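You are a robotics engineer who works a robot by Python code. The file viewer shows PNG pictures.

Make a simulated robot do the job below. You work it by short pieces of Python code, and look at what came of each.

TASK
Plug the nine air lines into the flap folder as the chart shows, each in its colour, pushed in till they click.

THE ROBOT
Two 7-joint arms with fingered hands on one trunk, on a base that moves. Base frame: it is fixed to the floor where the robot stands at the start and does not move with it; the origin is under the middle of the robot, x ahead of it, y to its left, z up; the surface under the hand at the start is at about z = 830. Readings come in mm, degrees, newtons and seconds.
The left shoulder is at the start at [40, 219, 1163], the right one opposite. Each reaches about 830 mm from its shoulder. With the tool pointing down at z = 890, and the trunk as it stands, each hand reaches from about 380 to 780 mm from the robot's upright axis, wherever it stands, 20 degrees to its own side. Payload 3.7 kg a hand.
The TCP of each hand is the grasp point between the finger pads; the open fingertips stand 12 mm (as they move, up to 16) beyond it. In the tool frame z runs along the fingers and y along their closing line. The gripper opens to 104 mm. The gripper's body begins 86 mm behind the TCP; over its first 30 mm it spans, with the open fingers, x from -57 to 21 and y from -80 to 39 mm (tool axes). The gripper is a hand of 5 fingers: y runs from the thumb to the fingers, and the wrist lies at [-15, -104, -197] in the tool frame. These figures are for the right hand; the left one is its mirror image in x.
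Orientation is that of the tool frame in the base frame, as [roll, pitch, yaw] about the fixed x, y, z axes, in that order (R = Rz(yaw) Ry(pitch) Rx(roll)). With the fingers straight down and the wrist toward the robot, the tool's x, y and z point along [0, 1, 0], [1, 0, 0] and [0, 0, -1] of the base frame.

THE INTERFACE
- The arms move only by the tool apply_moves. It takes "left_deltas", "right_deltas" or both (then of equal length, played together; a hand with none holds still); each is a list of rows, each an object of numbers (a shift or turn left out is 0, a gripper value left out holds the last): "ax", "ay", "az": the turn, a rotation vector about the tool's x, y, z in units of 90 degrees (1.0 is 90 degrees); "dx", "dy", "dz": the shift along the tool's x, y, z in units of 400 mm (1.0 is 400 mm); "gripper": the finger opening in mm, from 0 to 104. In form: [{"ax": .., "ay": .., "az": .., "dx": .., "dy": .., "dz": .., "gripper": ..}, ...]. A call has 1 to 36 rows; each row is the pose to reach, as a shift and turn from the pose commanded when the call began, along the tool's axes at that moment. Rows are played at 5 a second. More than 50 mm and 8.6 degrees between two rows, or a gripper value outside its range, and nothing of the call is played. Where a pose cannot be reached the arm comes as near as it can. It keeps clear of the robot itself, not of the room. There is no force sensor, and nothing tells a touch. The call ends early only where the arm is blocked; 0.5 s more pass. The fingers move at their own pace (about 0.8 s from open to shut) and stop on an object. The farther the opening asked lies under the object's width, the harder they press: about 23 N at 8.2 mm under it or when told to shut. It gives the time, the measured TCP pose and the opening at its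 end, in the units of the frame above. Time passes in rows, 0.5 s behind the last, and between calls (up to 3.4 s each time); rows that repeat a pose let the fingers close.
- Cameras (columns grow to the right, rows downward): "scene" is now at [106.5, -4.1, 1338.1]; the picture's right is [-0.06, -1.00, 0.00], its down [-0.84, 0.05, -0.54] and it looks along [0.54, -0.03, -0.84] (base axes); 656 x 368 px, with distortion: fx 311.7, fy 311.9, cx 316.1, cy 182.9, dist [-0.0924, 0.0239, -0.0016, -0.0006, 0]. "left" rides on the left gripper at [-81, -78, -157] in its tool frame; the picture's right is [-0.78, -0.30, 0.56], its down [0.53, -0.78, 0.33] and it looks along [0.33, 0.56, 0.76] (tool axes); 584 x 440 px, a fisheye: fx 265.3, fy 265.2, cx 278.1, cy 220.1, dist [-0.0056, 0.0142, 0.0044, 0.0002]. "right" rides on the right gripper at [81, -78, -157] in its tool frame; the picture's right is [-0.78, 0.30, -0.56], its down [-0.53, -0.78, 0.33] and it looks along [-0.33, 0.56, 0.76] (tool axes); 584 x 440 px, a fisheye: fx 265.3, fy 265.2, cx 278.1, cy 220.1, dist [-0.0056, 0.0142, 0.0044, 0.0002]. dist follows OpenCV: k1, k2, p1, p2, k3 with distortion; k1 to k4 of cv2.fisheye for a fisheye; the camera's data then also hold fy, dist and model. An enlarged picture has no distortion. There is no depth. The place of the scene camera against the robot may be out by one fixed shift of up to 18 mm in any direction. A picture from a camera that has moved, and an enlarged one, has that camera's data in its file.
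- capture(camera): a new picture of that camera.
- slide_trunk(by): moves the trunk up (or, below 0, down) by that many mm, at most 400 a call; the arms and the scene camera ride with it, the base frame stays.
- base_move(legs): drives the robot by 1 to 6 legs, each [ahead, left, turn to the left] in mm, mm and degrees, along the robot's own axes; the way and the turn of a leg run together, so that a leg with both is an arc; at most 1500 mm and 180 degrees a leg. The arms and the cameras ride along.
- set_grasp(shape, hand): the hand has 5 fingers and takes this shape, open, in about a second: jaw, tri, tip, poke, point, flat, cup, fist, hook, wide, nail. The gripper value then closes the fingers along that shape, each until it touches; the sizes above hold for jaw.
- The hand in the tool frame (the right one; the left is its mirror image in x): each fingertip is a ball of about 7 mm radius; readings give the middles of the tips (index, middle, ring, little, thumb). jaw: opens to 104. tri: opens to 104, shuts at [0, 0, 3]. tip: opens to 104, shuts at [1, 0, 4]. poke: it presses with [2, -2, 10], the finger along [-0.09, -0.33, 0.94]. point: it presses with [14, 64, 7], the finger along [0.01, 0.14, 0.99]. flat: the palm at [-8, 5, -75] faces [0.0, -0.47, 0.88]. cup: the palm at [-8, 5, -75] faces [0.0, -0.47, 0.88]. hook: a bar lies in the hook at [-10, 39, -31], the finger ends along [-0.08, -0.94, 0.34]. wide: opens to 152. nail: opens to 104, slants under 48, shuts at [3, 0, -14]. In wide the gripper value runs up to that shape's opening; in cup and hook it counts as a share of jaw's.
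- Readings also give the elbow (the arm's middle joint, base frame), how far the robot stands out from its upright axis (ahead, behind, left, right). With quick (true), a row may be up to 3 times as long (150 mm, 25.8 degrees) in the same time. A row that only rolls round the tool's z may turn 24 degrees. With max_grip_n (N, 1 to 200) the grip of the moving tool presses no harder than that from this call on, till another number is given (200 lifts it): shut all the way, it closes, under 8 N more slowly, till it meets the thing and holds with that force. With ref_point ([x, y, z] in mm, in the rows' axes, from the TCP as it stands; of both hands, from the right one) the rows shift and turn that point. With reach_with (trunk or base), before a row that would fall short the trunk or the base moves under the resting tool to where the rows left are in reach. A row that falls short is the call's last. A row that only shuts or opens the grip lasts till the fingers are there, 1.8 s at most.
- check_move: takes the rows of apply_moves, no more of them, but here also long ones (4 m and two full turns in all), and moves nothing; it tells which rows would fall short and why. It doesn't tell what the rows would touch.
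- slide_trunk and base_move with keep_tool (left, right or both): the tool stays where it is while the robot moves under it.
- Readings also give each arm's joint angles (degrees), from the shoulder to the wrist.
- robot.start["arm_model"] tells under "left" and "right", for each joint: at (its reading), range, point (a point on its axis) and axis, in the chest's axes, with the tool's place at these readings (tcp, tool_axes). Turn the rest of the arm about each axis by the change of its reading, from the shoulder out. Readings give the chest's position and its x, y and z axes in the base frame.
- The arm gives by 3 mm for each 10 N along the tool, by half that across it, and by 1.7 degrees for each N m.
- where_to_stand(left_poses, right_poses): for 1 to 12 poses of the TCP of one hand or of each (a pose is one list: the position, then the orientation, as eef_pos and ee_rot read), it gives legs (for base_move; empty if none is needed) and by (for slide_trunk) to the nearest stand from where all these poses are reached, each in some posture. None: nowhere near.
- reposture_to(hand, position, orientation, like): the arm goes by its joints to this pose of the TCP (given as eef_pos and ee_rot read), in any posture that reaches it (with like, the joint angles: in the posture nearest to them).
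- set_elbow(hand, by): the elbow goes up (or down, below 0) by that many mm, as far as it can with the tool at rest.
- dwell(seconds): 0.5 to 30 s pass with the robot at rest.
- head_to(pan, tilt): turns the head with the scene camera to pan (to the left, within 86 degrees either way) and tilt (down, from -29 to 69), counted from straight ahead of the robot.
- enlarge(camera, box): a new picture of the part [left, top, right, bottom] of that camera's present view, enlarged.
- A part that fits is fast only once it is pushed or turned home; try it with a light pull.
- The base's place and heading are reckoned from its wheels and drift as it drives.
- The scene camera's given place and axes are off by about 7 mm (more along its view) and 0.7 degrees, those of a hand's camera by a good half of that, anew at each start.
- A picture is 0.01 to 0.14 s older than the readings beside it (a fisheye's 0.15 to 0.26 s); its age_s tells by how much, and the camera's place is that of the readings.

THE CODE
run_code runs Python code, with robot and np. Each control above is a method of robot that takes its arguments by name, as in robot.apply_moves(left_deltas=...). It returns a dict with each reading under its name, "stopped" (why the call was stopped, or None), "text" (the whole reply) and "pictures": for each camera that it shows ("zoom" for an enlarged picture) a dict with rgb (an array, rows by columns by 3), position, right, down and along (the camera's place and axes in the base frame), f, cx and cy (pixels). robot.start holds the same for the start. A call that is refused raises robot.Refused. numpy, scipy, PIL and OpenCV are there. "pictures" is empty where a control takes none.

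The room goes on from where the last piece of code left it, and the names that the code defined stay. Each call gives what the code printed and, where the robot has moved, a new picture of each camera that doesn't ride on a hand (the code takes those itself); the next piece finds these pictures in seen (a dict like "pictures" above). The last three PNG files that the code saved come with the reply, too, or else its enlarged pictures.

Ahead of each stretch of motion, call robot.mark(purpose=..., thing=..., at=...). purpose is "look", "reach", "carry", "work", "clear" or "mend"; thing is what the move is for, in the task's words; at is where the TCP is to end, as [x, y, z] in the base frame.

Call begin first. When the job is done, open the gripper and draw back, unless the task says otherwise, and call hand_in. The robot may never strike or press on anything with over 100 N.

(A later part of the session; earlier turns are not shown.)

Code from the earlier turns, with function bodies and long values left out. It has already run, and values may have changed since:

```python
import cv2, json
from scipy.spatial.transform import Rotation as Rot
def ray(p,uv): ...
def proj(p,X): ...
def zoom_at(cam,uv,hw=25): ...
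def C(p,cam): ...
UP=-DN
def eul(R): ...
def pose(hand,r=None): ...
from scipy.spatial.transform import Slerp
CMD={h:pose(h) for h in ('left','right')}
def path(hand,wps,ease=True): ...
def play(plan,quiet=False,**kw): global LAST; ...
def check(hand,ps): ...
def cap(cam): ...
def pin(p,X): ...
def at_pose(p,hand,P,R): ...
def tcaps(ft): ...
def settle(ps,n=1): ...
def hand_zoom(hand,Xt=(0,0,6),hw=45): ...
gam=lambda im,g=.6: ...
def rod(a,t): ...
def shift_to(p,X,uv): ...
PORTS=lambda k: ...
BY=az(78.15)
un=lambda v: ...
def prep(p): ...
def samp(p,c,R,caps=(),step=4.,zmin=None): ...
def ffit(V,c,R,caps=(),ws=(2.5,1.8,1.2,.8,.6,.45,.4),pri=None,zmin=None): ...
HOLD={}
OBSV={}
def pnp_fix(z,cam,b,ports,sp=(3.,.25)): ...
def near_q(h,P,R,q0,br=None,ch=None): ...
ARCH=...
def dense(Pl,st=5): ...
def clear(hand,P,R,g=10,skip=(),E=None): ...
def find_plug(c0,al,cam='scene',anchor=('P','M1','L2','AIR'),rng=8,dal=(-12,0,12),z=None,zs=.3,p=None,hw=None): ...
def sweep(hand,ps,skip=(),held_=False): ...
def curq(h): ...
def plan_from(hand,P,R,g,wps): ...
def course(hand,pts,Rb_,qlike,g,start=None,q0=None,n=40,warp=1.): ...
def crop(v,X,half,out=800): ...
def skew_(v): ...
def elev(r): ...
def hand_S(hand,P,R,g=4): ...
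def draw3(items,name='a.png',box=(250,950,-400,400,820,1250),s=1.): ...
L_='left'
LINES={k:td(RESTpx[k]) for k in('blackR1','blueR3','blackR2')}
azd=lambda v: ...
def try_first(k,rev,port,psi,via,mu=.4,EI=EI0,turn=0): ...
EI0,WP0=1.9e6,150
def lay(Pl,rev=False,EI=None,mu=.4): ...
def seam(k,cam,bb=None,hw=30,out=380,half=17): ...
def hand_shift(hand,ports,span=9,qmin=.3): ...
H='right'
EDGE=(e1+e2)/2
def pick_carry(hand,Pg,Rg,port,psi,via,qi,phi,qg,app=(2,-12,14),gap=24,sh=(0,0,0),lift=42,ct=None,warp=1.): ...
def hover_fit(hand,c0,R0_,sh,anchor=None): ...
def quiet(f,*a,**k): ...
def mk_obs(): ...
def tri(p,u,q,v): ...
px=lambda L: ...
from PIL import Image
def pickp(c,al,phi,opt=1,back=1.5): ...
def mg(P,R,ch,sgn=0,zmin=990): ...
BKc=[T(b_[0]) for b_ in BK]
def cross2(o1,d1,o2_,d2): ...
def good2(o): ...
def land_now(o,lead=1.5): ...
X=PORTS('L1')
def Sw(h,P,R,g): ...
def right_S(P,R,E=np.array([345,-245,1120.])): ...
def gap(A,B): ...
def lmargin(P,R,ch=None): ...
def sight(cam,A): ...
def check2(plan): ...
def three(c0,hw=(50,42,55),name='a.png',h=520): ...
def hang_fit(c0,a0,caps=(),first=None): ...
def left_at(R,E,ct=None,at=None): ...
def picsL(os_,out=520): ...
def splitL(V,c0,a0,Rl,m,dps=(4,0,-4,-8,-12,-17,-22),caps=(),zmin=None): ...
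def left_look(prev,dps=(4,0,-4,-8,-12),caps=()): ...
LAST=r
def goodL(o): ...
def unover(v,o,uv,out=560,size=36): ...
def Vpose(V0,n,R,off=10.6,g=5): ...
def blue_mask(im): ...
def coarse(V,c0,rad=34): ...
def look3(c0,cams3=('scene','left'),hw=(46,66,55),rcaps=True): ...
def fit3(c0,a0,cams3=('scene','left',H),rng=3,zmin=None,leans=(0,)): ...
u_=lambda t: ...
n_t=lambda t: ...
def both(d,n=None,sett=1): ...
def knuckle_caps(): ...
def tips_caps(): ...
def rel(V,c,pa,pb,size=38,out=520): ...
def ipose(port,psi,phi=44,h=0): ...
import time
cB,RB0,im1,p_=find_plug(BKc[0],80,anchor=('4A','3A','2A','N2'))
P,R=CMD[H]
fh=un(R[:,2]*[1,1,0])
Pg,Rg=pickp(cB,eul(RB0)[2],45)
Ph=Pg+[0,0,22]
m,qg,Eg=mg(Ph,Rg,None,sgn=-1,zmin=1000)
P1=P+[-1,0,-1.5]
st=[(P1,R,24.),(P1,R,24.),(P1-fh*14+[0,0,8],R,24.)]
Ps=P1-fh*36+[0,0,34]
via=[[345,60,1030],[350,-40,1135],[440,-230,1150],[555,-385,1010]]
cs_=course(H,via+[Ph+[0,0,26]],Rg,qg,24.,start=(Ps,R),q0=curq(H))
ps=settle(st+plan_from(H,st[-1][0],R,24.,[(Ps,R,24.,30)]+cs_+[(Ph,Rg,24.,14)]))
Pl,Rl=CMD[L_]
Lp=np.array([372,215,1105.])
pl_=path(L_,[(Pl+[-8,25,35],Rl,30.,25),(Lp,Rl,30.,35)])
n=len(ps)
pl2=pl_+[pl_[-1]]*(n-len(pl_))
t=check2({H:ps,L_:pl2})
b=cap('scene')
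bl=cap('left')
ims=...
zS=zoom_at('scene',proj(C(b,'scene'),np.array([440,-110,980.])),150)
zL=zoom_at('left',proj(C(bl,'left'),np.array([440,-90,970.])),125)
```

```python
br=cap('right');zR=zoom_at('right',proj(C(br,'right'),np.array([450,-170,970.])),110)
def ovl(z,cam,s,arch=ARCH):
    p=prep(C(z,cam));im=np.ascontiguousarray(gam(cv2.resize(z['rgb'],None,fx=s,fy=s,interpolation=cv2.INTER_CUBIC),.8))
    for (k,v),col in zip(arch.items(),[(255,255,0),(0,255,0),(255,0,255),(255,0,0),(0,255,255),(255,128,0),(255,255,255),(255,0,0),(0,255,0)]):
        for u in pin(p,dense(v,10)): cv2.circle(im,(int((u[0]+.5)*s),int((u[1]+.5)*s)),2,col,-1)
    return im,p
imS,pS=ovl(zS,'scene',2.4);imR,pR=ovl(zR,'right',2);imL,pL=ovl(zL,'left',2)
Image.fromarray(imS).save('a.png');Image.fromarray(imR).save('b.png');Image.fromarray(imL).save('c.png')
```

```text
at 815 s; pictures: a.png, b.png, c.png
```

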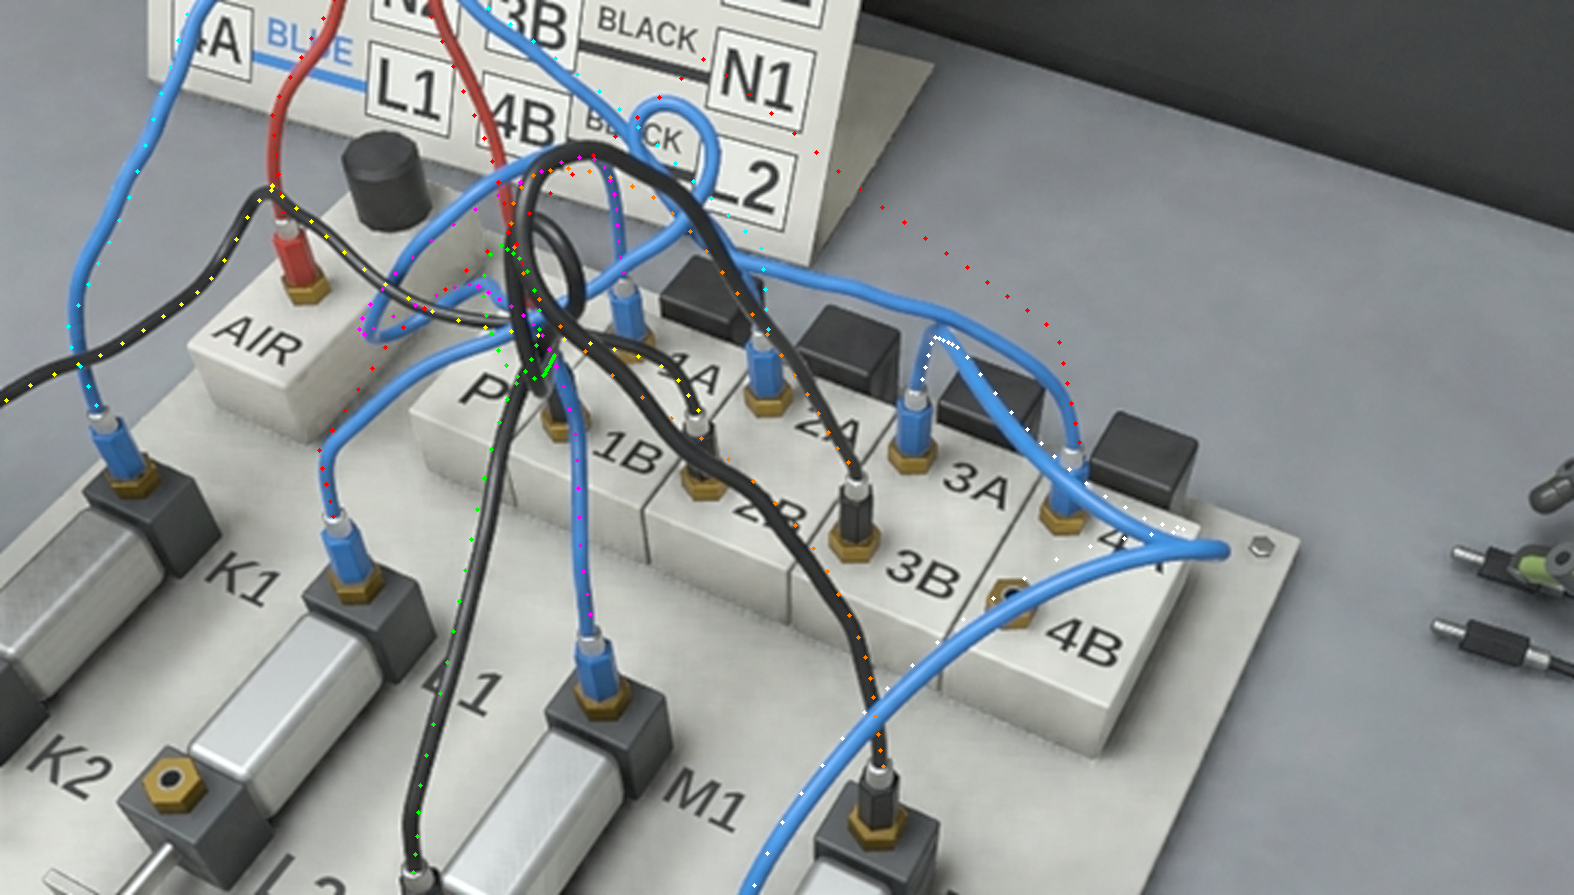

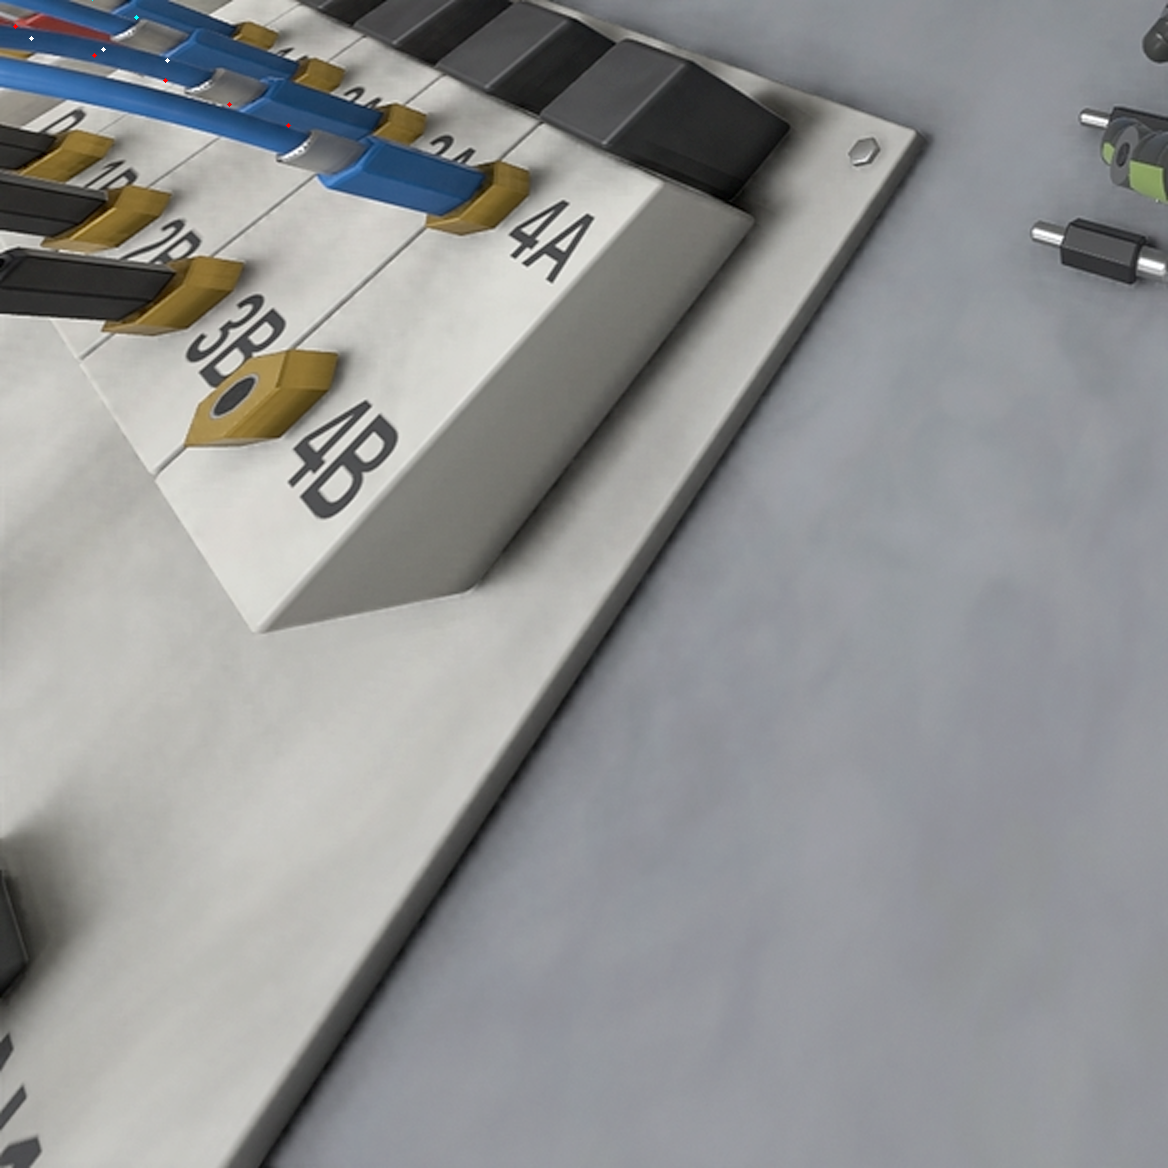

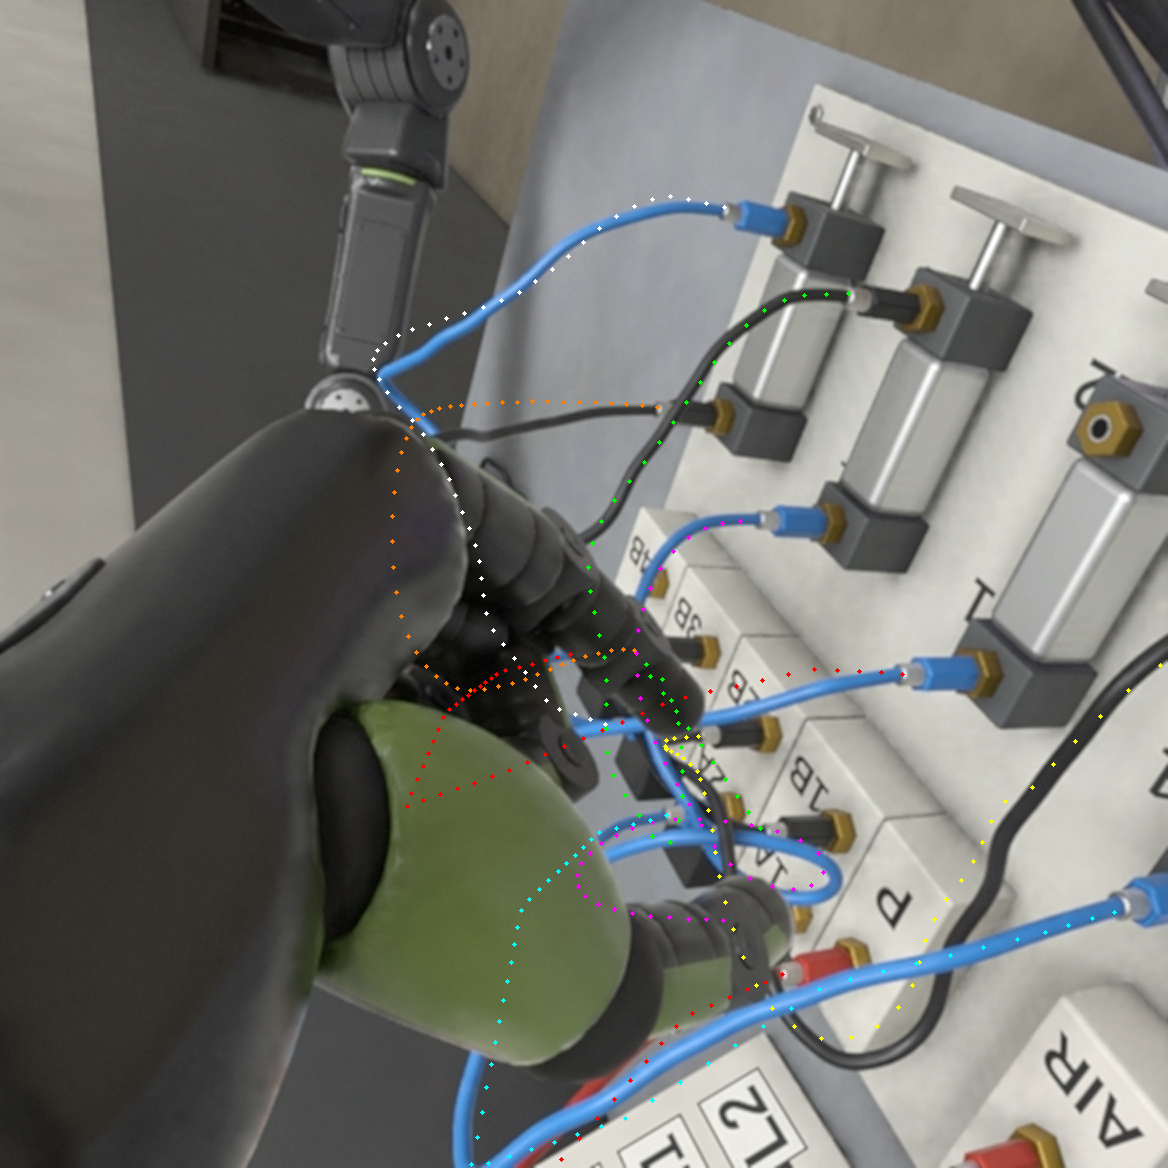

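```python
ap,e=tri(pS,np.array([1224,549])/2.4-.5,pL,np.array([384,375])/2-.5);print('3A apex',ap.round(),e)
A3=np.array(ARCH['3A']);i0=np.argmin(A3[:,1]);print(A3[i0]);w=np.exp(-((np.arange(len(A3))-i0)/28.)**2);
j=np.argmin(np.linalg.norm(pin(pS,A3)-np.array([1180,528])/2.4,axis=1));print(A3[j])
ARCH['3A']=A3+w[:,None]*(ap-A3[j])
def on_z(uv,z): d=ray(pS,np.array(uv,float)/2.4-.5);return pS['position']+d*(z-pS['position'][2])/d[2]
ARCH['4A']=np.array([[415,67,921.]]+[on_z(u,z) for u,z in [((330,455),955),((420,370),975),((540,320),985),((680,230),990),((712,150),1010),((670,102),1020),((636,135),1005),((690,225),985),((760,268),980),((940,315),975),((1050,385),955)]]+[[525,-207,921.]])
print(ARCH['4A'].round().tolist(),np.linalg.norm(np.diff(ARCH['4A'],axis=0),axis=1).sum())
psis=list(range(-30,136,15))
print(' '*12,''.join('%5d'%p for p in psis))
for phi in (28,36,45):
    PS2=[ipose('4B',p,phi,h=2) for p in psis];cl=np.array([clear(H,P,R) for P,R in PS2]);PS3=[ipose('4B',p,phi,h=-16) for p in psis];c3=np.array([clear(H,P,R) for P,R in PS3])
    print(phi,'hard home',''.join('%5d'%min(v,99) for v in c3[:,0]));print(phi,'plugs    ',''.join('%5d'%min(v,99) for v in c3[:,1]));print(phi,'arch     ',''.join('%5d'%min(v,99) for v in cl[:,2]));print(phi,'margin   ',''.join('%5d'%mg(P,R,None,sgn=-1,zmin=960)[0] for P,R in PS2))
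```

```text
3A apex [ 379. -255. 1048.] 2.793512458661061
[ 386.59 -243.1  1046.02]
[ 390.54 -242.47 1041.85]
[[415.0, 67.0, 921.0], [418.0, 61.0, 955.0], [450.0, 34.0, 975.0], [477.0, -5.0, 985.0], [532.0, -42.0, 990.0], [556.0, -48.0, 1010.0], [567.0, -29.0, 1020.0], [563.0, -15.0, 1005.0], [541.0, -42.0, 985.0], [530.0, -74.0, 980.0], [528.0, -145.0, 975.0], [522.0, -191.0, 955.0], [525.0, -207.0, 921.0]] 506.98336011523395
               -30  -15    0   15   30   45   60   75   90  105  120  135
28 hard home     7   12   13   14   16   17   18   19   20   18   16   15
28 plugs         1    5    5   18   35   37   30   22   14    1  -11  -11
28 arch        -19   -6    3    8    5    4   10   15   20    9   -3  -14
28 margin       24   18   16   18   24   33   32   23   12    2    3    0
36 hard home    13   13   14   16   17   18   19   20   21   20   18   17
36 plugs         4   20   18   25   38   36   29   22   11    0  -12   -9
36 arch        -24    0   -5   -7   -7   -7    0    6   11    8   -3  -13
36 margin       21   16   15   18   24   33   43   29   18    4    6    0
45 hard home    15   15   16   17   18   20   20   21   22   21   20   19
45 plugs        18   30   34   36   40   34   27   20    9   -1   -7   -2
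45 arch        -35  -21  -27  -20  -18  -16  -10   -4    2    7   -3   -9
45 margin       20   16   16   20   26   34   44   36   22   10    2    3
at 815 s; pictures: none, as the robot has not moved
```

```python
for uv in [(810,262),(150,80),(932,66),(1298,540)]: print(on_z(uv,823.4).round())
obsA=mk_obs();RS={};t0=time.time();items=[]
for psi in (30,50,70):
    for vn,via in (('direct',[[540,-330,920]]),('front',[[500,-400,900],[450,-300,930]])):
        for mu in (.25,.6):
            r=try_first('blackR1',0,'4B',psi,via,mu=mu);RS[psi,vn,mu]=r;items.append((r.X,{30:(255,0,0),50:(0,160,0),70:(0,0,255)}[psi],1))
draw3(items,box=(200,850,-600,250,820,1150),s=1.1);print(time.time()-t0)
```

```text
[708. -44. 823.]
[759. 372. 823.]
[890. -70. 823.]
[ 584. -311.  823.]
blackR1 0 4B  psi   30 yaw  126 mu 0.2 | hinge  38 side -32 | far plug [ 467 -341  827] az -138 pitch 4 apex [ 667 -184  884]
blackR1 0 4B  psi   30 yaw  126 mu 0.6 | hinge  42 side -26 | far plug [ 503 -351  827] az -124 pitch 5 apex [ 661 -152  885]
blackR1 0 4B  psi   30 yaw  126 mu 0.2 | hinge  25 side -43 | far plug [ 409 -329  827] az -157 pitch 2 apex [ 654 -252  873]
blackR1 0 4B  psi   30 yaw  126 mu 0.6 | hinge  29 side -40 | far plug [ 424 -328  827] az -153 pitch 2 apex [ 661 -232  876]
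blackR1 0 4B  psi   50 yaw  146 mu 0.2 | hinge  30 side -39 | far plug [ 489 -346  827] az -131 pitch 4 apex [ 665 -162  884]
blackR1 0 4B  psi   50 yaw  146 mu 0.6 | hinge  33 side -37 | far plug [ 512 -351  827] az -121 pitch 5 apex [ 661 -145  888]
blackR1 0 4B  psi   50 yaw  146 mu 0.2 | hinge  20 side -45 | far plug [ 437 -322  827] az -150 pitch 4 apex [ 666 -212  881]
blackR1 0 4B  psi   50 yaw  146 mu 0.6 | hinge  18 side -46 | far plug [ 437 -344  827] az -144 pitch 3 apex [ 660 -217  870]
blackR1 0 4B  psi   70 yaw  166 mu 0.2 | hinge  33 side -44 | far plug [ 515 -325  826] az -114 pitch 1 apex [ 645 -107  874]
blackR1 0 4B  psi   70 yaw  166 mu 0.6 | hinge  34 side -44 | far plug [ 522 -326  826] az -113 pitch 1 apex [ 643 -103  875]
blackR1 0 4B  psi   70 yaw  166 mu 0.2 | hinge   9 side -49 | far plug [ 451 -326  827] az -148 pitch 4 apex [ 671 -201  887]
blackR1 0 4B  psi   70 yaw  166 mu 0.6 | hinge  12 side -43 | far plug [ 464 -334  827] az -142 pitch 5 apex [ 671 -188  889]
7.503025770187378
at 815 s; pictures: a.png
```

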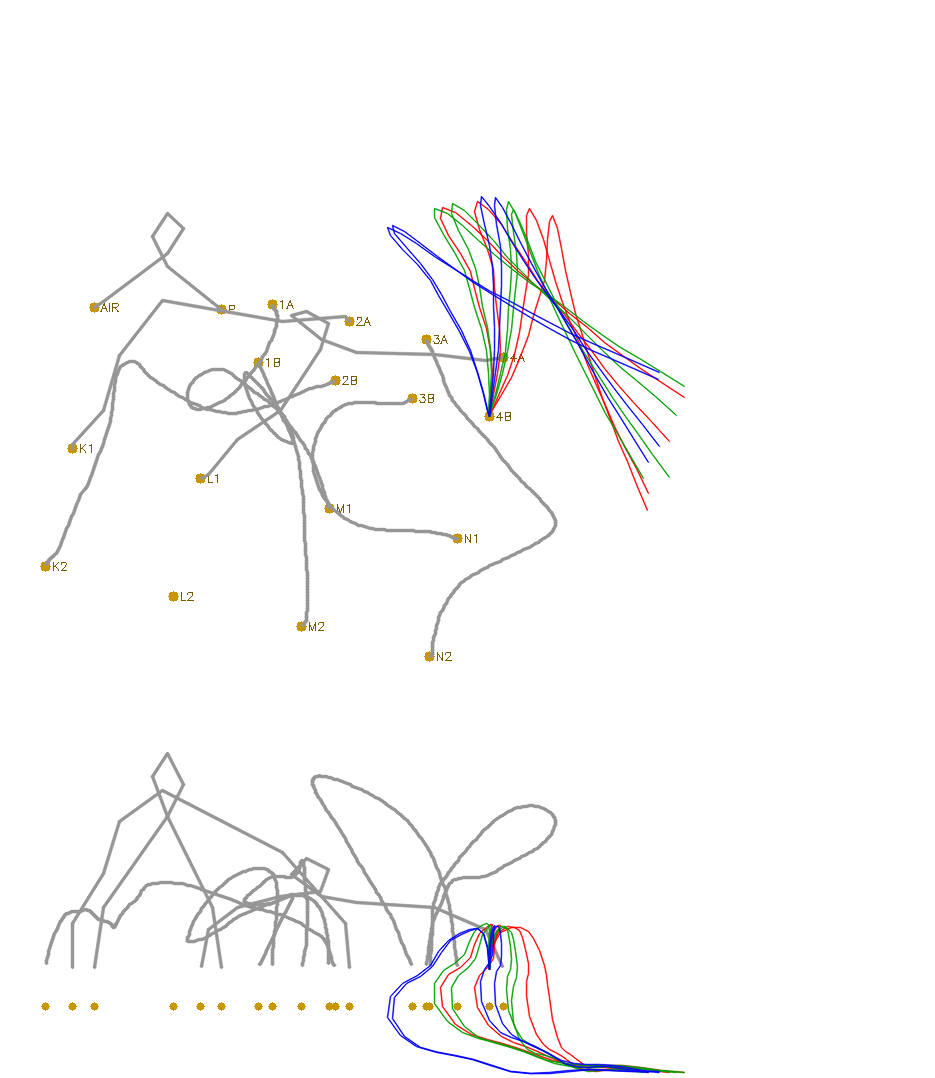

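```python
sh=hand_shift(H,['4B','4A','3A','3B'])
cB2,RB2=hover_fit(H,cB,RB0,sh,anchor=('4A','3A','2A','N2'))
def simF(ps,Pg,Rg,ct,at,port,mu,verbose=True):
    r=lay(LINES['blackR1'],0,EI0,mu);Rrel=Rg.T@r.R0;prev=(Pg,Rg);n_=un(np.cross([0,1,0],at));n_*=np.sign(n_[2]);L=[]
    def ld(R):
        Ms=np.array([r.Rs[i]@(r.kj[i]*r.w[i]) for i in range(4)]);Xs=r.X[:4];A=np.vstack([skew_(Xs[i]-Xs[0]) for i in(1,2,3)]);F=np.linalg.lstsq(A,np.concatenate([Ms[0]-Ms[i] for i in(1,2,3)]),rcond=None)[0]
        u=-(R@at);pull=np.cross(Ms[0]+np.cross(u*22.5,F),u);return [pull@(R@n_)/1000,pull@R[:,1]/1000]
    for P,R,g in ps:
        sl=Slerp([0,1],Rot.from_matrix([prev[1],R]))
        for t in(.34,.67,1):
            P_=prev[0]+(P-prev[0])*t;R_=sl(t).as_matrix();r.obs=(obsA,hand_S(H,P_,R_,12));r.step(P_+R_@(ct-at*22.8),R_@Rrel,n=3)
        prev=(P,R);L.append(ld(R))
    r.step(n=12);L.append(ld(R));L=np.array(L).round().astype(int)
    for z_ in(30,22,13): r.step(PORTS(port)+[0,0,z_+22.8],r.R0,n=6)
    r.obs=obsA;r.step(n=25);Xf=r.X[25]
    if verbose: print('  mu',mu,'hinge',' '.join(map(str,L[::2,0])),'|',L[-1],'far',Xf.round(),elev(r),'edge %.0f'%((Xf-EDGE)@-BY),'apex',r.X[12].round())
    return r
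phi=33;Pg,Rg=pickp(cB2,eul(RB2)[2],phi);qg=near_q(H,Pg,Rg,curq(H),br=-1);print(qg.round())
for psi in (35,50,65):
    m,qi,Ei=mg(*ipose('4B',psi,phi,12),None,sgn=-1,zmin=960);print('psi',psi,m,qi.round(),Ei.round())
    for via in ([[500,-405,885],[440,-320,915]],[[470,-410,885],[405,-320,915]]):
        cps,ok=pick_carry(H,Pg,Rg,'4B',psi,via,qi,phi,qg,app=(-14,-22,8),lift=(-12,0,30))
        for mu in(.25,.6): simF(cps,Pg,Rg,*HOLD[H],'4B',mu)
```

```text
[('4B', 0.74, [4.0, 0.4, -0.0]), ('4A', 0.4, [4.2, 0.1, 1.0]), ('3B', 0.33, [4.0, 0.3, 0.5])] -> [3.9 0.2 0.5]
scene tied to ['3A', '2A'] [-0.42 -0.61  0.01 -0.03  0.02 -0.02]
plug [ 581.1 -410.2  830.9] [14.8 -6.4 82.6] [(57, 113), (25, 64)] tips [ -1.   19.    3.5   0.  -20.1   3. ]
[ -7.  37.  16.  96.  48. -50.  34.]
psi 35 25.67216675291111 [ 23.  66. -46. 118.  75. -20. -86.] [ 290. -640. 1091.]
q [ -9.  38.  19. 102.  48. -55.  37.] -> [ 18.  71. -43. 122.  78. -17. -87.]
25 every row is in reach
right 
hard  26 47 50 52 55 58 62 65 68 72 76 79 83 87 91 92 82 73 65 60 57 51 45 41 41
plugs 99 99 99 99 99 99 99 99 99 99 99 99 99 99 99 99 99 93 80 68 57 55 51 44 44
arch  99 99 99 99 99 99 99 99 99 99 99 99 99 86 73 60 44 26 9 -6 -11 -12 -13 -13 -13
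tips  99 99 99 99 99 99 99 99 99 99 99 99 99 99 99 99 99 89 74 59 48 48 44 40 40
  mu 0.25 hinge 10 17 21 25 29 30 31 30 31 28 22 18 16 | [ 16 -47] far [ 390. -248.  827.] az 174 pitch 3 edge -17 apex [ 642. -287.  879.]
  mu 0.6 hinge 10 17 21 26 29 26 21 15 9 -7 -26 -38 -38 | [-38 -34] far [ 532. -231.  822.] az 43 pitch 17 edge -63 apex [ 345. -363.  936.]
q [ -9.  38.  19. 102.  48. -55.  37.] -> [ 18.  71. -43. 122.  78. -17. -87.]
25 every row is in reach
right 
hard  26 47 49 51 53 55 58 61 64 68 72 76 80 85 89 94 94 83 72 63 57 51 45 41 41
plugs 99 99 99 99 99 99 99 99 99 99 99 99 99 99 99 99 99 88 75 64 57 55 51 44 44
arch  99 99 99 99 99 99 99 99 99 99 99 99 99 94 78 57 37 20 5 -6 -11 -12 -13 -13 -13
tips  99 99 99 99 99 99 99 99 99 99 99 99 99 99 99 99 99 87 73 59 48 48 44 40 40
  mu 0.25 hinge 10 16 20 25 28 29 29 26 19 15 10 8 9 | [  9 -46] far [ 413. -206.  830.] az 150 pitch 10 edge -63 apex [ 633. -320.  906.]
  mu 0.6 hinge 10 16 19 25 28 23 15 11 4 -11 -26 -35 -36 | [-36 -33] far [ 605. -245.  833.] az 25 pitch 2 edge -65 apex [ 381. -366.  883.]
psi 50 35.264093107872355 [  24.   64.  -42.  109.  114.  -35. -129.] [ 295. -632. 1085.]
q [ -9.  38.  19. 102.  48. -55.  37.] -> [  19.   69.  -39.  113.  119.  -33. -132.]
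27 every row is in reach
right 
hard  26 47 49 52 55 58 60 63 66 70 73 76 80 83 87 90 93 91 82 74 67 62 58 52 46 41 41
plugs 99 99 99 99 99 99 99 99 99 99 99 99 99 99 99 99 99 99 99 98 87 73 60 53 45 39 39
arch  99 99 99 99 99 99 99 99 99 99 99 99 99 99 98 86 74 59 42 27 13 2 -6 -7 -8 -10 -10
tips  99 99 99 99 99 99 99 99 99 99 99 99 99 99 99 99 99 99 98 85 71 58 47 48 43 39 39
  mu 0.25 hinge 10 17 20 23 26 29 32 34 35 35 31 19 12 9 | [  9 -49] far [ 394. -305.  827.] az -165 pitch 3 edge 38 apex [ 648. -261.  869.]
  mu 0.6 hinge 10 17 20 24 27 28 27 26 29 35 33 25 18 15 | [ 15 -47] far [ 407. -289.  827.] az -166 pitch 4 edge 20 apex [ 659. -244.  879.]
q [ -9.  38.  19. 102.  48. -55.  37.] -> [  19.   69.  -39.  113.  119.  -33. -132.]
27 every row is in reach
right 
hard  26 47 49 50 52 55 57 59 62 65 69 72 76 80 84 88 92 96 94 83 72 64 58 52 46 41 41
plugs 99 99 99 99 99 99 99 99 99 99 99 99 99 99 99 99 99 99 99 94 82 73 60 53 45 39 39
arch  99 99 99 99 99 99 99 99 99 99 99 99 99 99 99 87 67 49 33 20 9 0 -6 -7 -8 -10 -10
tips  99 99 99 99 99 99 99 99 99 99 99 99 99 99 99 99 99 99 95 83 70 57 47 48 43 39 39
  mu 0.25 hinge 10 16 19 23 26 29 30 31 31 32 29 17 9 6 | [  6 -49] far [ 383. -269.  827.] az -178 pitch 3 edge 5 apex [ 641. -278.  869.]
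  mu 0.6 hinge 10 15 19 23 26 27 20 12 7 -4 -22 -39 -44 -41 | [-41 -34] far [ 568. -237.  828.] az 41 pitch 10 edge -64 apex [ 367. -372.  917.]
psi 65 36.85339795460993 [  16.   41.  -11.   97.  102.  -76. -135.] [ 270. -561.  990.]
q [ -9.  38.  19. 102.  48. -55.  37.] -> [  11.   44.   -8.  102.  104.  -76. -135.]
29 every row is in reach
right 
hard  26 47 51 54 58 62 65 69 72 76 79 82 86 89 91 94 97 90 84 78 73 69 65 62 59 54 47 42 42
plugs 99 99 99 99 99 99 99 99 99 99 99 99 99 99 99 99 99 99 99 99 95 84 74 64 54 47 40 33 33
arch  99 99 99 99 99 99 99 99 99 99 99 99 99 95 83 73 64 56 44 33 22 14 8 3 2 0 0 -2 -2
tips  99 99 99 99 99 99 99 99 99 99 99 99 99 99 99 99 99 99 99 91 80 71 62 54 47 47 42 38 38
  mu 0.25 hinge 10 17 22 27 31 34 36 39 41 41 39 30 13 6 4 | [  4 -49] far [ 405. -303.  827.] az -161 pitch 3 edge 34 apex [ 655. -241.  870.]
  mu 0.6 hinge 10 17 22 28 32 35 34 37 39 40 41 33 15 8 4 | [  4 -49] far [ 409. -305.  827.] az -160 pitch 3 edge 35 apex [ 657. -240.  873.]
q [ -9.  38.  19. 102.  48. -55.  37.] -> [  11.   44.   -8.  102.  104.  -76. -135.]
29 every row is in reach
right 
hard  26 47 50 53 55 58 61 65 68 71 75 79 82 86 89 93 95 98 95 88 81 74 68 63 59 54 47 42 42
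plugs 99 99 99 99 99 99 99 99 99 99 99 99 99 99 99 99 99 99 99 99 93 87 83 68 54 47 40 33 33
arch  99 99 99 99 99 99 99 99 99 99 99 99 99 96 85 74 60 45 32 22 14 9 5 3 2 0 0 -2 -2
tips  99 99 99 99 99 99 99 99 99 99 99 99 99 99 99 99 99 99 98 88 79 70 61 53 47 47 42 38 38
  mu 0.25 hinge 10 17 21 26 31 33 35 38 39 40 38 29 11 3 0 | [  0 -49] far [ 391. -281.  827.] az -170 pitch 3 edge 15 apex [ 648. -255.  867.]
  mu 0.6 hinge 10 16 20 27 32 32 28 23 18 9 4 -4 -18 -23 -22 | [-21 -44] far [ 477. -213.  826.] az 127 pitch 10 edge -69 apex [ 617. -353.  970.]
at 815 s; pictures: scene, a.png
```

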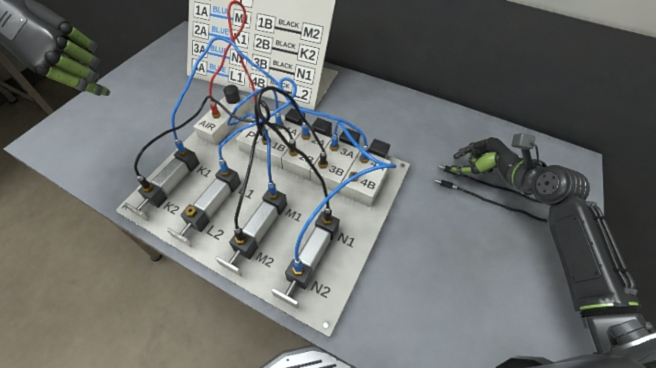

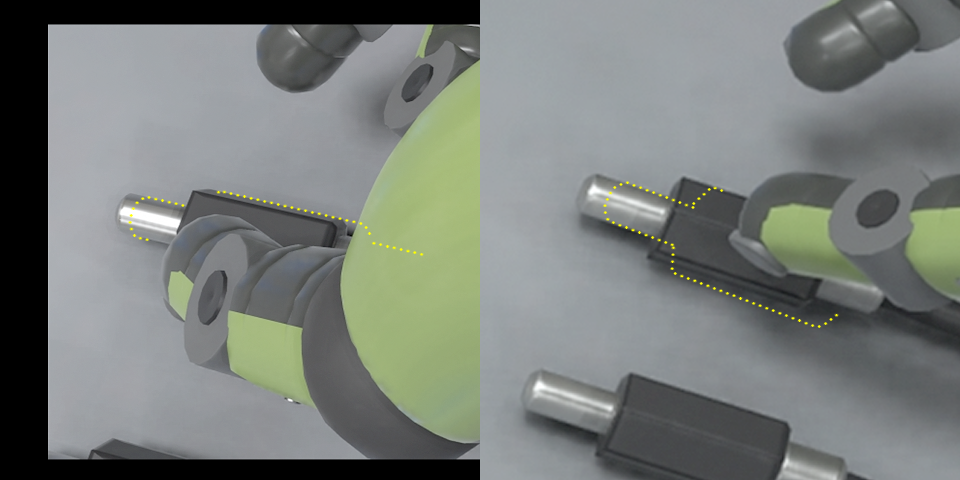

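```python
P,R=CMD[H];Pt=pose(H)[0];ft=np.array(LAST['right_fingertips']);caps=[(Pt+R@a_,Pt+R@b_,r_) for a_,b_,r_ in tcaps(ft)]
mid=cB*.6+(Pt+R@ft[0])*.4
vR=prep(C(at_pose(hand_zoom(H,R.T@(mid-Pt),58),H,Pt,R),H));b=cap('scene');vS=prep(pnp_fix(zoom_at('scene',proj(C(b,'scene'),mid),34),'scene',b,('4A','3A','2A','N2')))
pri=lambda c_,R_:np.array([(c_[2]-830.1)/.3,R_[2,0]/.04]);FF=[]
for v in (vR,vS):
    res=sorted([ffit([v],cB+RB0[:,0]*i+np.cross(UP,RB0[:,0])*j,RB0,caps,ws=(2.5,1.8,1.2,.7),pri=pri) for i in(-6,-3,0,3,6) for j in(-6,-3,0,3,6)],key=lambda x:-x[2])
    F=max([ffit([v],c_,R_@rod(np.array([1.,0,0]),np.radians(ro)),caps,ws=(1,.7,.5,.4),pri=pri) for c_,R_,_,_ in res[:3] for ro in(0,20,40)],key=lambda x:x[2]);FF.append(F);print(F[0].round(1),eul(F[1]).round(1),F[3])
ims=[]
for v,F in zip((vR,vS),FF):
    im,M_=crop(v,mid,48,860);T=lambda Q:(pin(v,np.array(Q))*M_[0,0]+M_[:,2])
    for u in T(samp(v,F[0],F[1],caps,step=3)[0]@F[1].T+F[0]): cv2.circle(im,tuple(u.round().astype(int)),1,(255,255,0),-1)
    for i in(0,4):
        Q=Pt+R@ft[i];u=T([Q])[0];rr=7*v['f']/((Q-v['position'])@v['along'])*M_[0,0];cv2.circle(im,tuple(u.round().astype(int)),int(rr),(255,0,255),1);print(u.round(),round(rr))
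    ims.append(im)
Image.fromarray(np.hstack(ims)).save('a.png')
```

```text
scene tied to ['3A', '2A'] [-0.42 -0.61  0.02 -0.03  0.02 -0.02]
[ 580.5 -407.9  830.1] [59.7  0.1 80.2] [(73, 98)]
[ 584.6 -406.6  830.1] [40.7  0.7 81.3] [(59, 80)]
[466. 269.] 64
[339. 591.] 72
[516. 275.] 63
[451. 523.] 65
at 815 s; pictures: a.png
```

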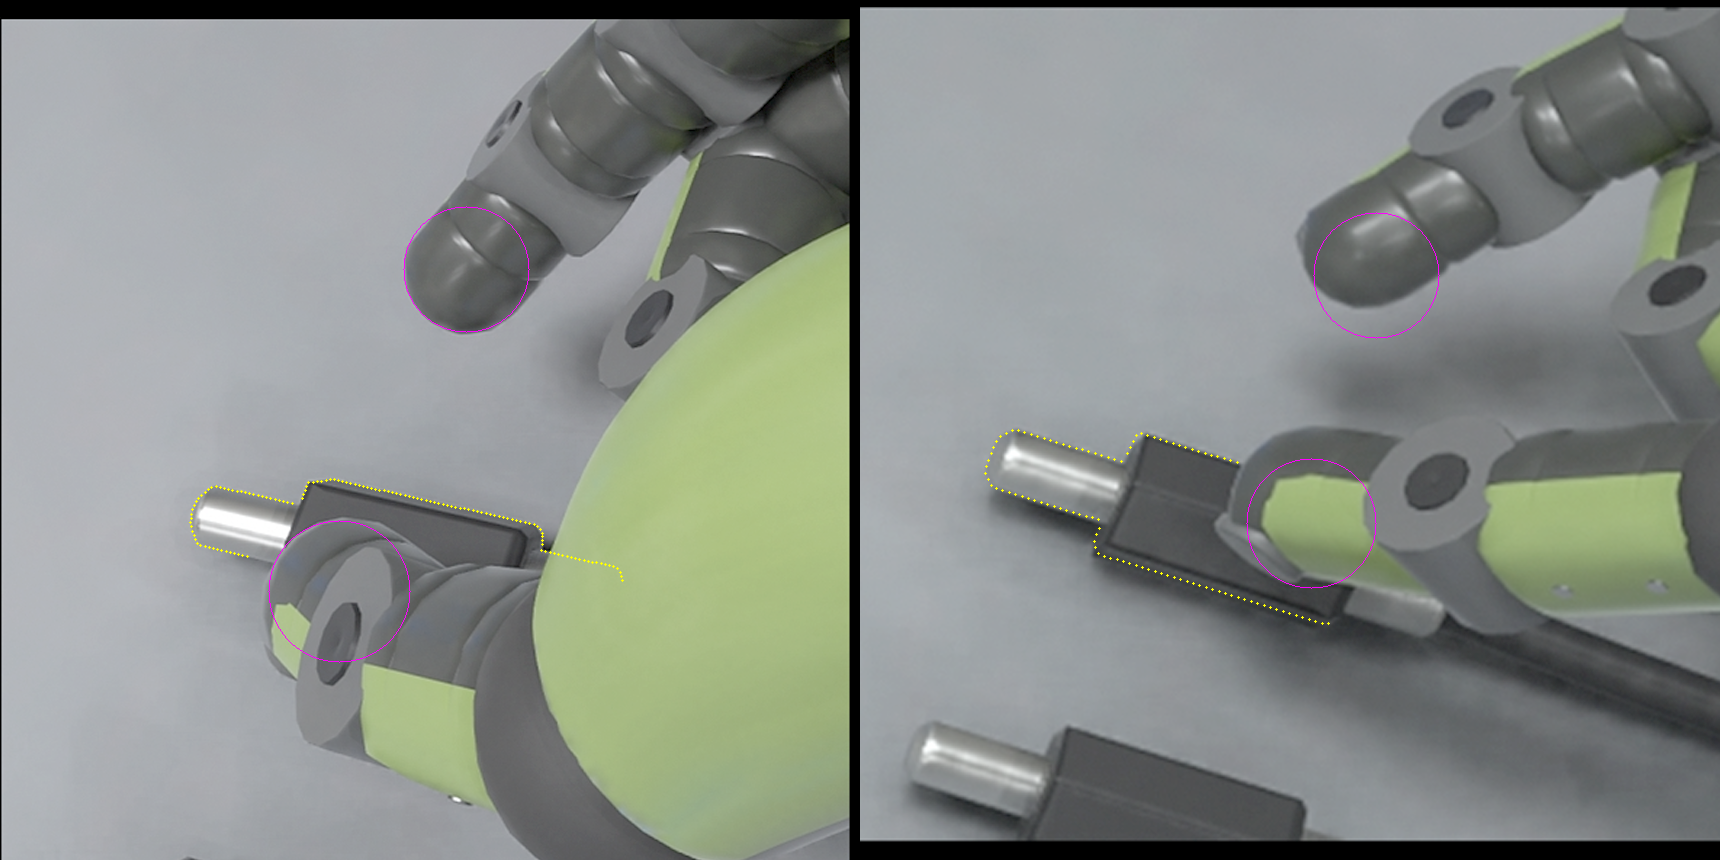

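```python
im,M_=crop(vS,mid,48,860);Q=Pt+R@ft[0];vS2=shift_to(vS,Q,(np.array([506,243.])-M_[:,2])/M_[0,0]);dS=vS2['position']-vS['position'];print(dS)
cH,miss=cross2(vR['position'],un(FF[0][0]-vR['position']),vS2['position'],un(FF[1][0]-vS['position']));print(cH,miss,un(FF[0][0]-vR['position']),un(FF[1][0]-vS['position']))
print('reading-CMD',Pt-P)
```

```text
[-2.69 -1.79 -1.94]
[ 580.67 -407.87  829.62] 0.1545569001418889 [ 0.39  0.23 -0.89] [ 0.64 -0.24 -0.73]
reading-CMD [ 1.98 -1.9   0.92]
at 815 s; pictures: none, as the robot has not moved
```

```python
cC=cH-(Pt-P)-[0,0,.5];phi=33;Pg,Rg=pickp(cC,80.6,phi);qg=near_q(H,Pg,Rg,curq(H),br=-1);PL={}
for psi in (42,52):
    m,qi,Ei=mg(*ipose('4B',psi,phi,12),None,sgn=-1,zmin=960);print('psi',psi,m,qi.round(),Ei.round())
    for k,via in enumerate(([[540,-385,885],[475,-300,915]],[[525,-390,885],[460,-305,915]],[[510,-395,885],[450,-310,915]])):
        cps,ok=quiet(pick_carry,H,Pg,Rg,'4B',psi,via,qi,phi,qg,(-8,-24,8),24,(0,0,0),(-8,0,30));PL[psi,k]=cps;print(psi,k,ok,len(cps))
        for mu in(.2,.4,.7):
            r=simF(cps,Pg,Rg,*HOLD[H],'4B',mu);al=azd(r.Rs[-1][:,0]);cf=r.X[25]
            print('      pick margins',[(f_,int(mg(*pickp(cf,al,f_),None,sgn=-1,zmin=980)[0]),int(min(clear(H,*pickp(cf,al,f_),24)[1:3]))) for f_ in(25,33,42)])
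```

```text
psi 42 29.882877754010835 [  22.   65.  -43.  114.  100.  -26. -112.] [ 290. -638. 1088.]
42 0 True 26
  mu 0.2 hinge 9 17 21 24 27 30 33 36 36 36 31 24 21 20 | [ 20 -45] far [ 407. -308.  827.] az -160 pitch 3 edge 38 apex [ 655. -242.  875.]
      pick margins [(25, 42, 46), (33, 35, 38), (42, 29, 34)]
  mu 0.4 hinge 9 18 22 25 28 30 33 35 36 38 33 28 24 24 | [ 24 -43] far [ 418. -309.  827.] az -158 pitch 3 edge 37 apex [ 661. -230.  880.]
      pick margins [(25, 40, 40), (33, 31, 32), (42, 25, 29)]
  mu 0.7 hinge 9 18 23 26 29 32 33 34 39 42 37 31 27 27 | [ 27 -42] far [ 437. -330.  827.] az -148 pitch 3 edge 54 apex [ 663. -211.  879.]
      pick margins [(25, 34, 44), (33, 27, 36), (42, 19, 32)]
42 1 True 26
  mu 0.2 hinge 9 17 21 24 27 31 33 35 35 35 29 21 18 17 | [ 17 -46] far [ 400. -307.  827.] az -163 pitch 3 edge 38 apex [ 651. -253.  874.]
      pick margins [(25, 42, 52), (33, 38, 43), (42, 28, 39)]
  mu 0.4 hinge 9 17 21 25 28 30 33 34 36 37 32 24 21 20 | [ 20 -45] far [ 409. -312.  827.] az -159 pitch 3 edge 41 apex [ 655. -241.  875.]
      pick margins [(25, 42, 48), (33, 34, 40), (42, 28, 36)]
  mu 0.7 hinge 9 18 22 26 29 30 30 31 39 41 36 29 25 24 | [ 24 -43] far [ 428. -332.  827.] az -149 pitch 3 edge 57 apex [ 659. -221.  875.]
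      pick margins [(25, 36, 50), (33, 28, 42), (42, 20, 38)]
42 2 True 26
  mu 0.2 hinge 9 17 20 24 27 30 33 35 35 35 28 20 16 16 | [ 16 -47] far [ 396. -301.  827.] az -166 pitch 3 edge 34 apex [ 649. -259.  874.]
      pick margins [(25, 43, 52), (33, 38, 43), (42, 31, 39)]
  mu 0.4 hinge 9 17 21 24 28 30 32 33 34 36 31 23 19 19 | [ 19 -46] far [ 402. -299.  827.] az -164 pitch 3 edge 30 apex [ 654. -248.  875.]
      pick margins [(25, 42, 45), (33, 39, 37), (42, 29, 33)]
  mu 0.7 hinge 9 17 21 25 28 28 27 25 33 36 34 29 24 24 | [ 24 -43] far [ 421. -291.  827.] az -164 pitch 5 edge 19 apex [ 666. -230.  890.]
      pick margins [(25, 41, 27), (33, 36, 20), (42, 28, 19)]
psi 52 36.693206289391114 [  25.   63.  -42.  107.  116.  -38. -132.] [ 297. -629. 1084.]
52 0 True 27
  mu 0.2 hinge 9 17 21 24 27 30 33 37 38 38 35 25 19 16 | [ 16 -47] far [ 417. -315.  827.] az -156 pitch 3 edge 43 apex [ 659. -231.  877.]
      pick margins [(25, 38, 44), (33, 32, 36), (42, 24, 33)]
  mu 0.4 hinge 9 18 22 25 27 29 33 36 37 39 37 28 21 18 | [ 18 -46] far [ 425. -311.  827.] az -156 pitch 4 edge 37 apex [ 664. -224.  884.]
      pick margins [(25, 37, 37), (33, 32, 29), (42, 22, 27)]
  mu 0.7 hinge 9 18 23 26 28 31 34 36 37 42 40 31 25 21 | [ 21 -45] far [ 442. -327.  827.] az -148 pitch 5 edge 49 apex [ 666. -206.  887.]
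      pick margins [(25, 33, 39), (33, 27, 31), (42, 18, 29)]
52 1 True 27
  mu 0.2 hinge 9 17 21 24 27 30 33 36 38 37 34 24 18 15 | [ 15 -47] far [ 413. -313.  827.] az -157 pitch 3 edge 41 apex [ 657. -234.  874.]
      pick margins [(25, 40, 45), (33, 32, 37), (42, 26, 33)]
  mu 0.4 hinge 9 17 21 25 27 29 33 35 36 38 36 25 18 16 | [ 16 -47] far [ 415. -311.  827.] az -158 pitch 3 edge 40 apex [ 658. -233.  877.]
      pick margins [(25, 40, 43), (33, 32, 35), (42, 26, 32)]
  mu 0.7 hinge 9 18 22 26 28 30 33 35 36 42 39 29 21 18 | [ 18 -46] far [ 431. -325.  827.] az -151 pitch 4 edge 50 apex [ 663. -219.  881.]
      pick margins [(25, 35, 44), (33, 28, 36), (42, 21, 33)]
52 2 True 27
  mu 0.2 hinge 9 17 20 23 27 30 33 36 38 37 33 23 16 14 | [ 14 -47] far [ 410. -312.  827.] az -157 pitch 3 edge 41 apex [ 655. -235.  873.]
      pick margins [(25, 40, 47), (33, 32, 38), (42, 26, 34)]
  mu 0.4 hinge 9 17 21 24 27 29 32 35 36 39 35 24 18 14 | [ 13 -48] far [ 410. -315.  827.] az -157 pitch 3 edge 44 apex [ 655. -237.  872.]
      pick margins [(25, 40, 49), (33, 32, 41), (42, 26, 37)]
  mu 0.7 hinge 9 17 21 25 28 31 30 31 35 42 39 27 20 17 | [ 16 -47] far [ 426. -335.  827.] az -148 pitch 3 edge 60 apex [ 657. -223.  872.]
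      pick margins [(25, 36, 53), (33, 27, 45), (42, 20, 40)]
at 815 s; pictures: scene
```

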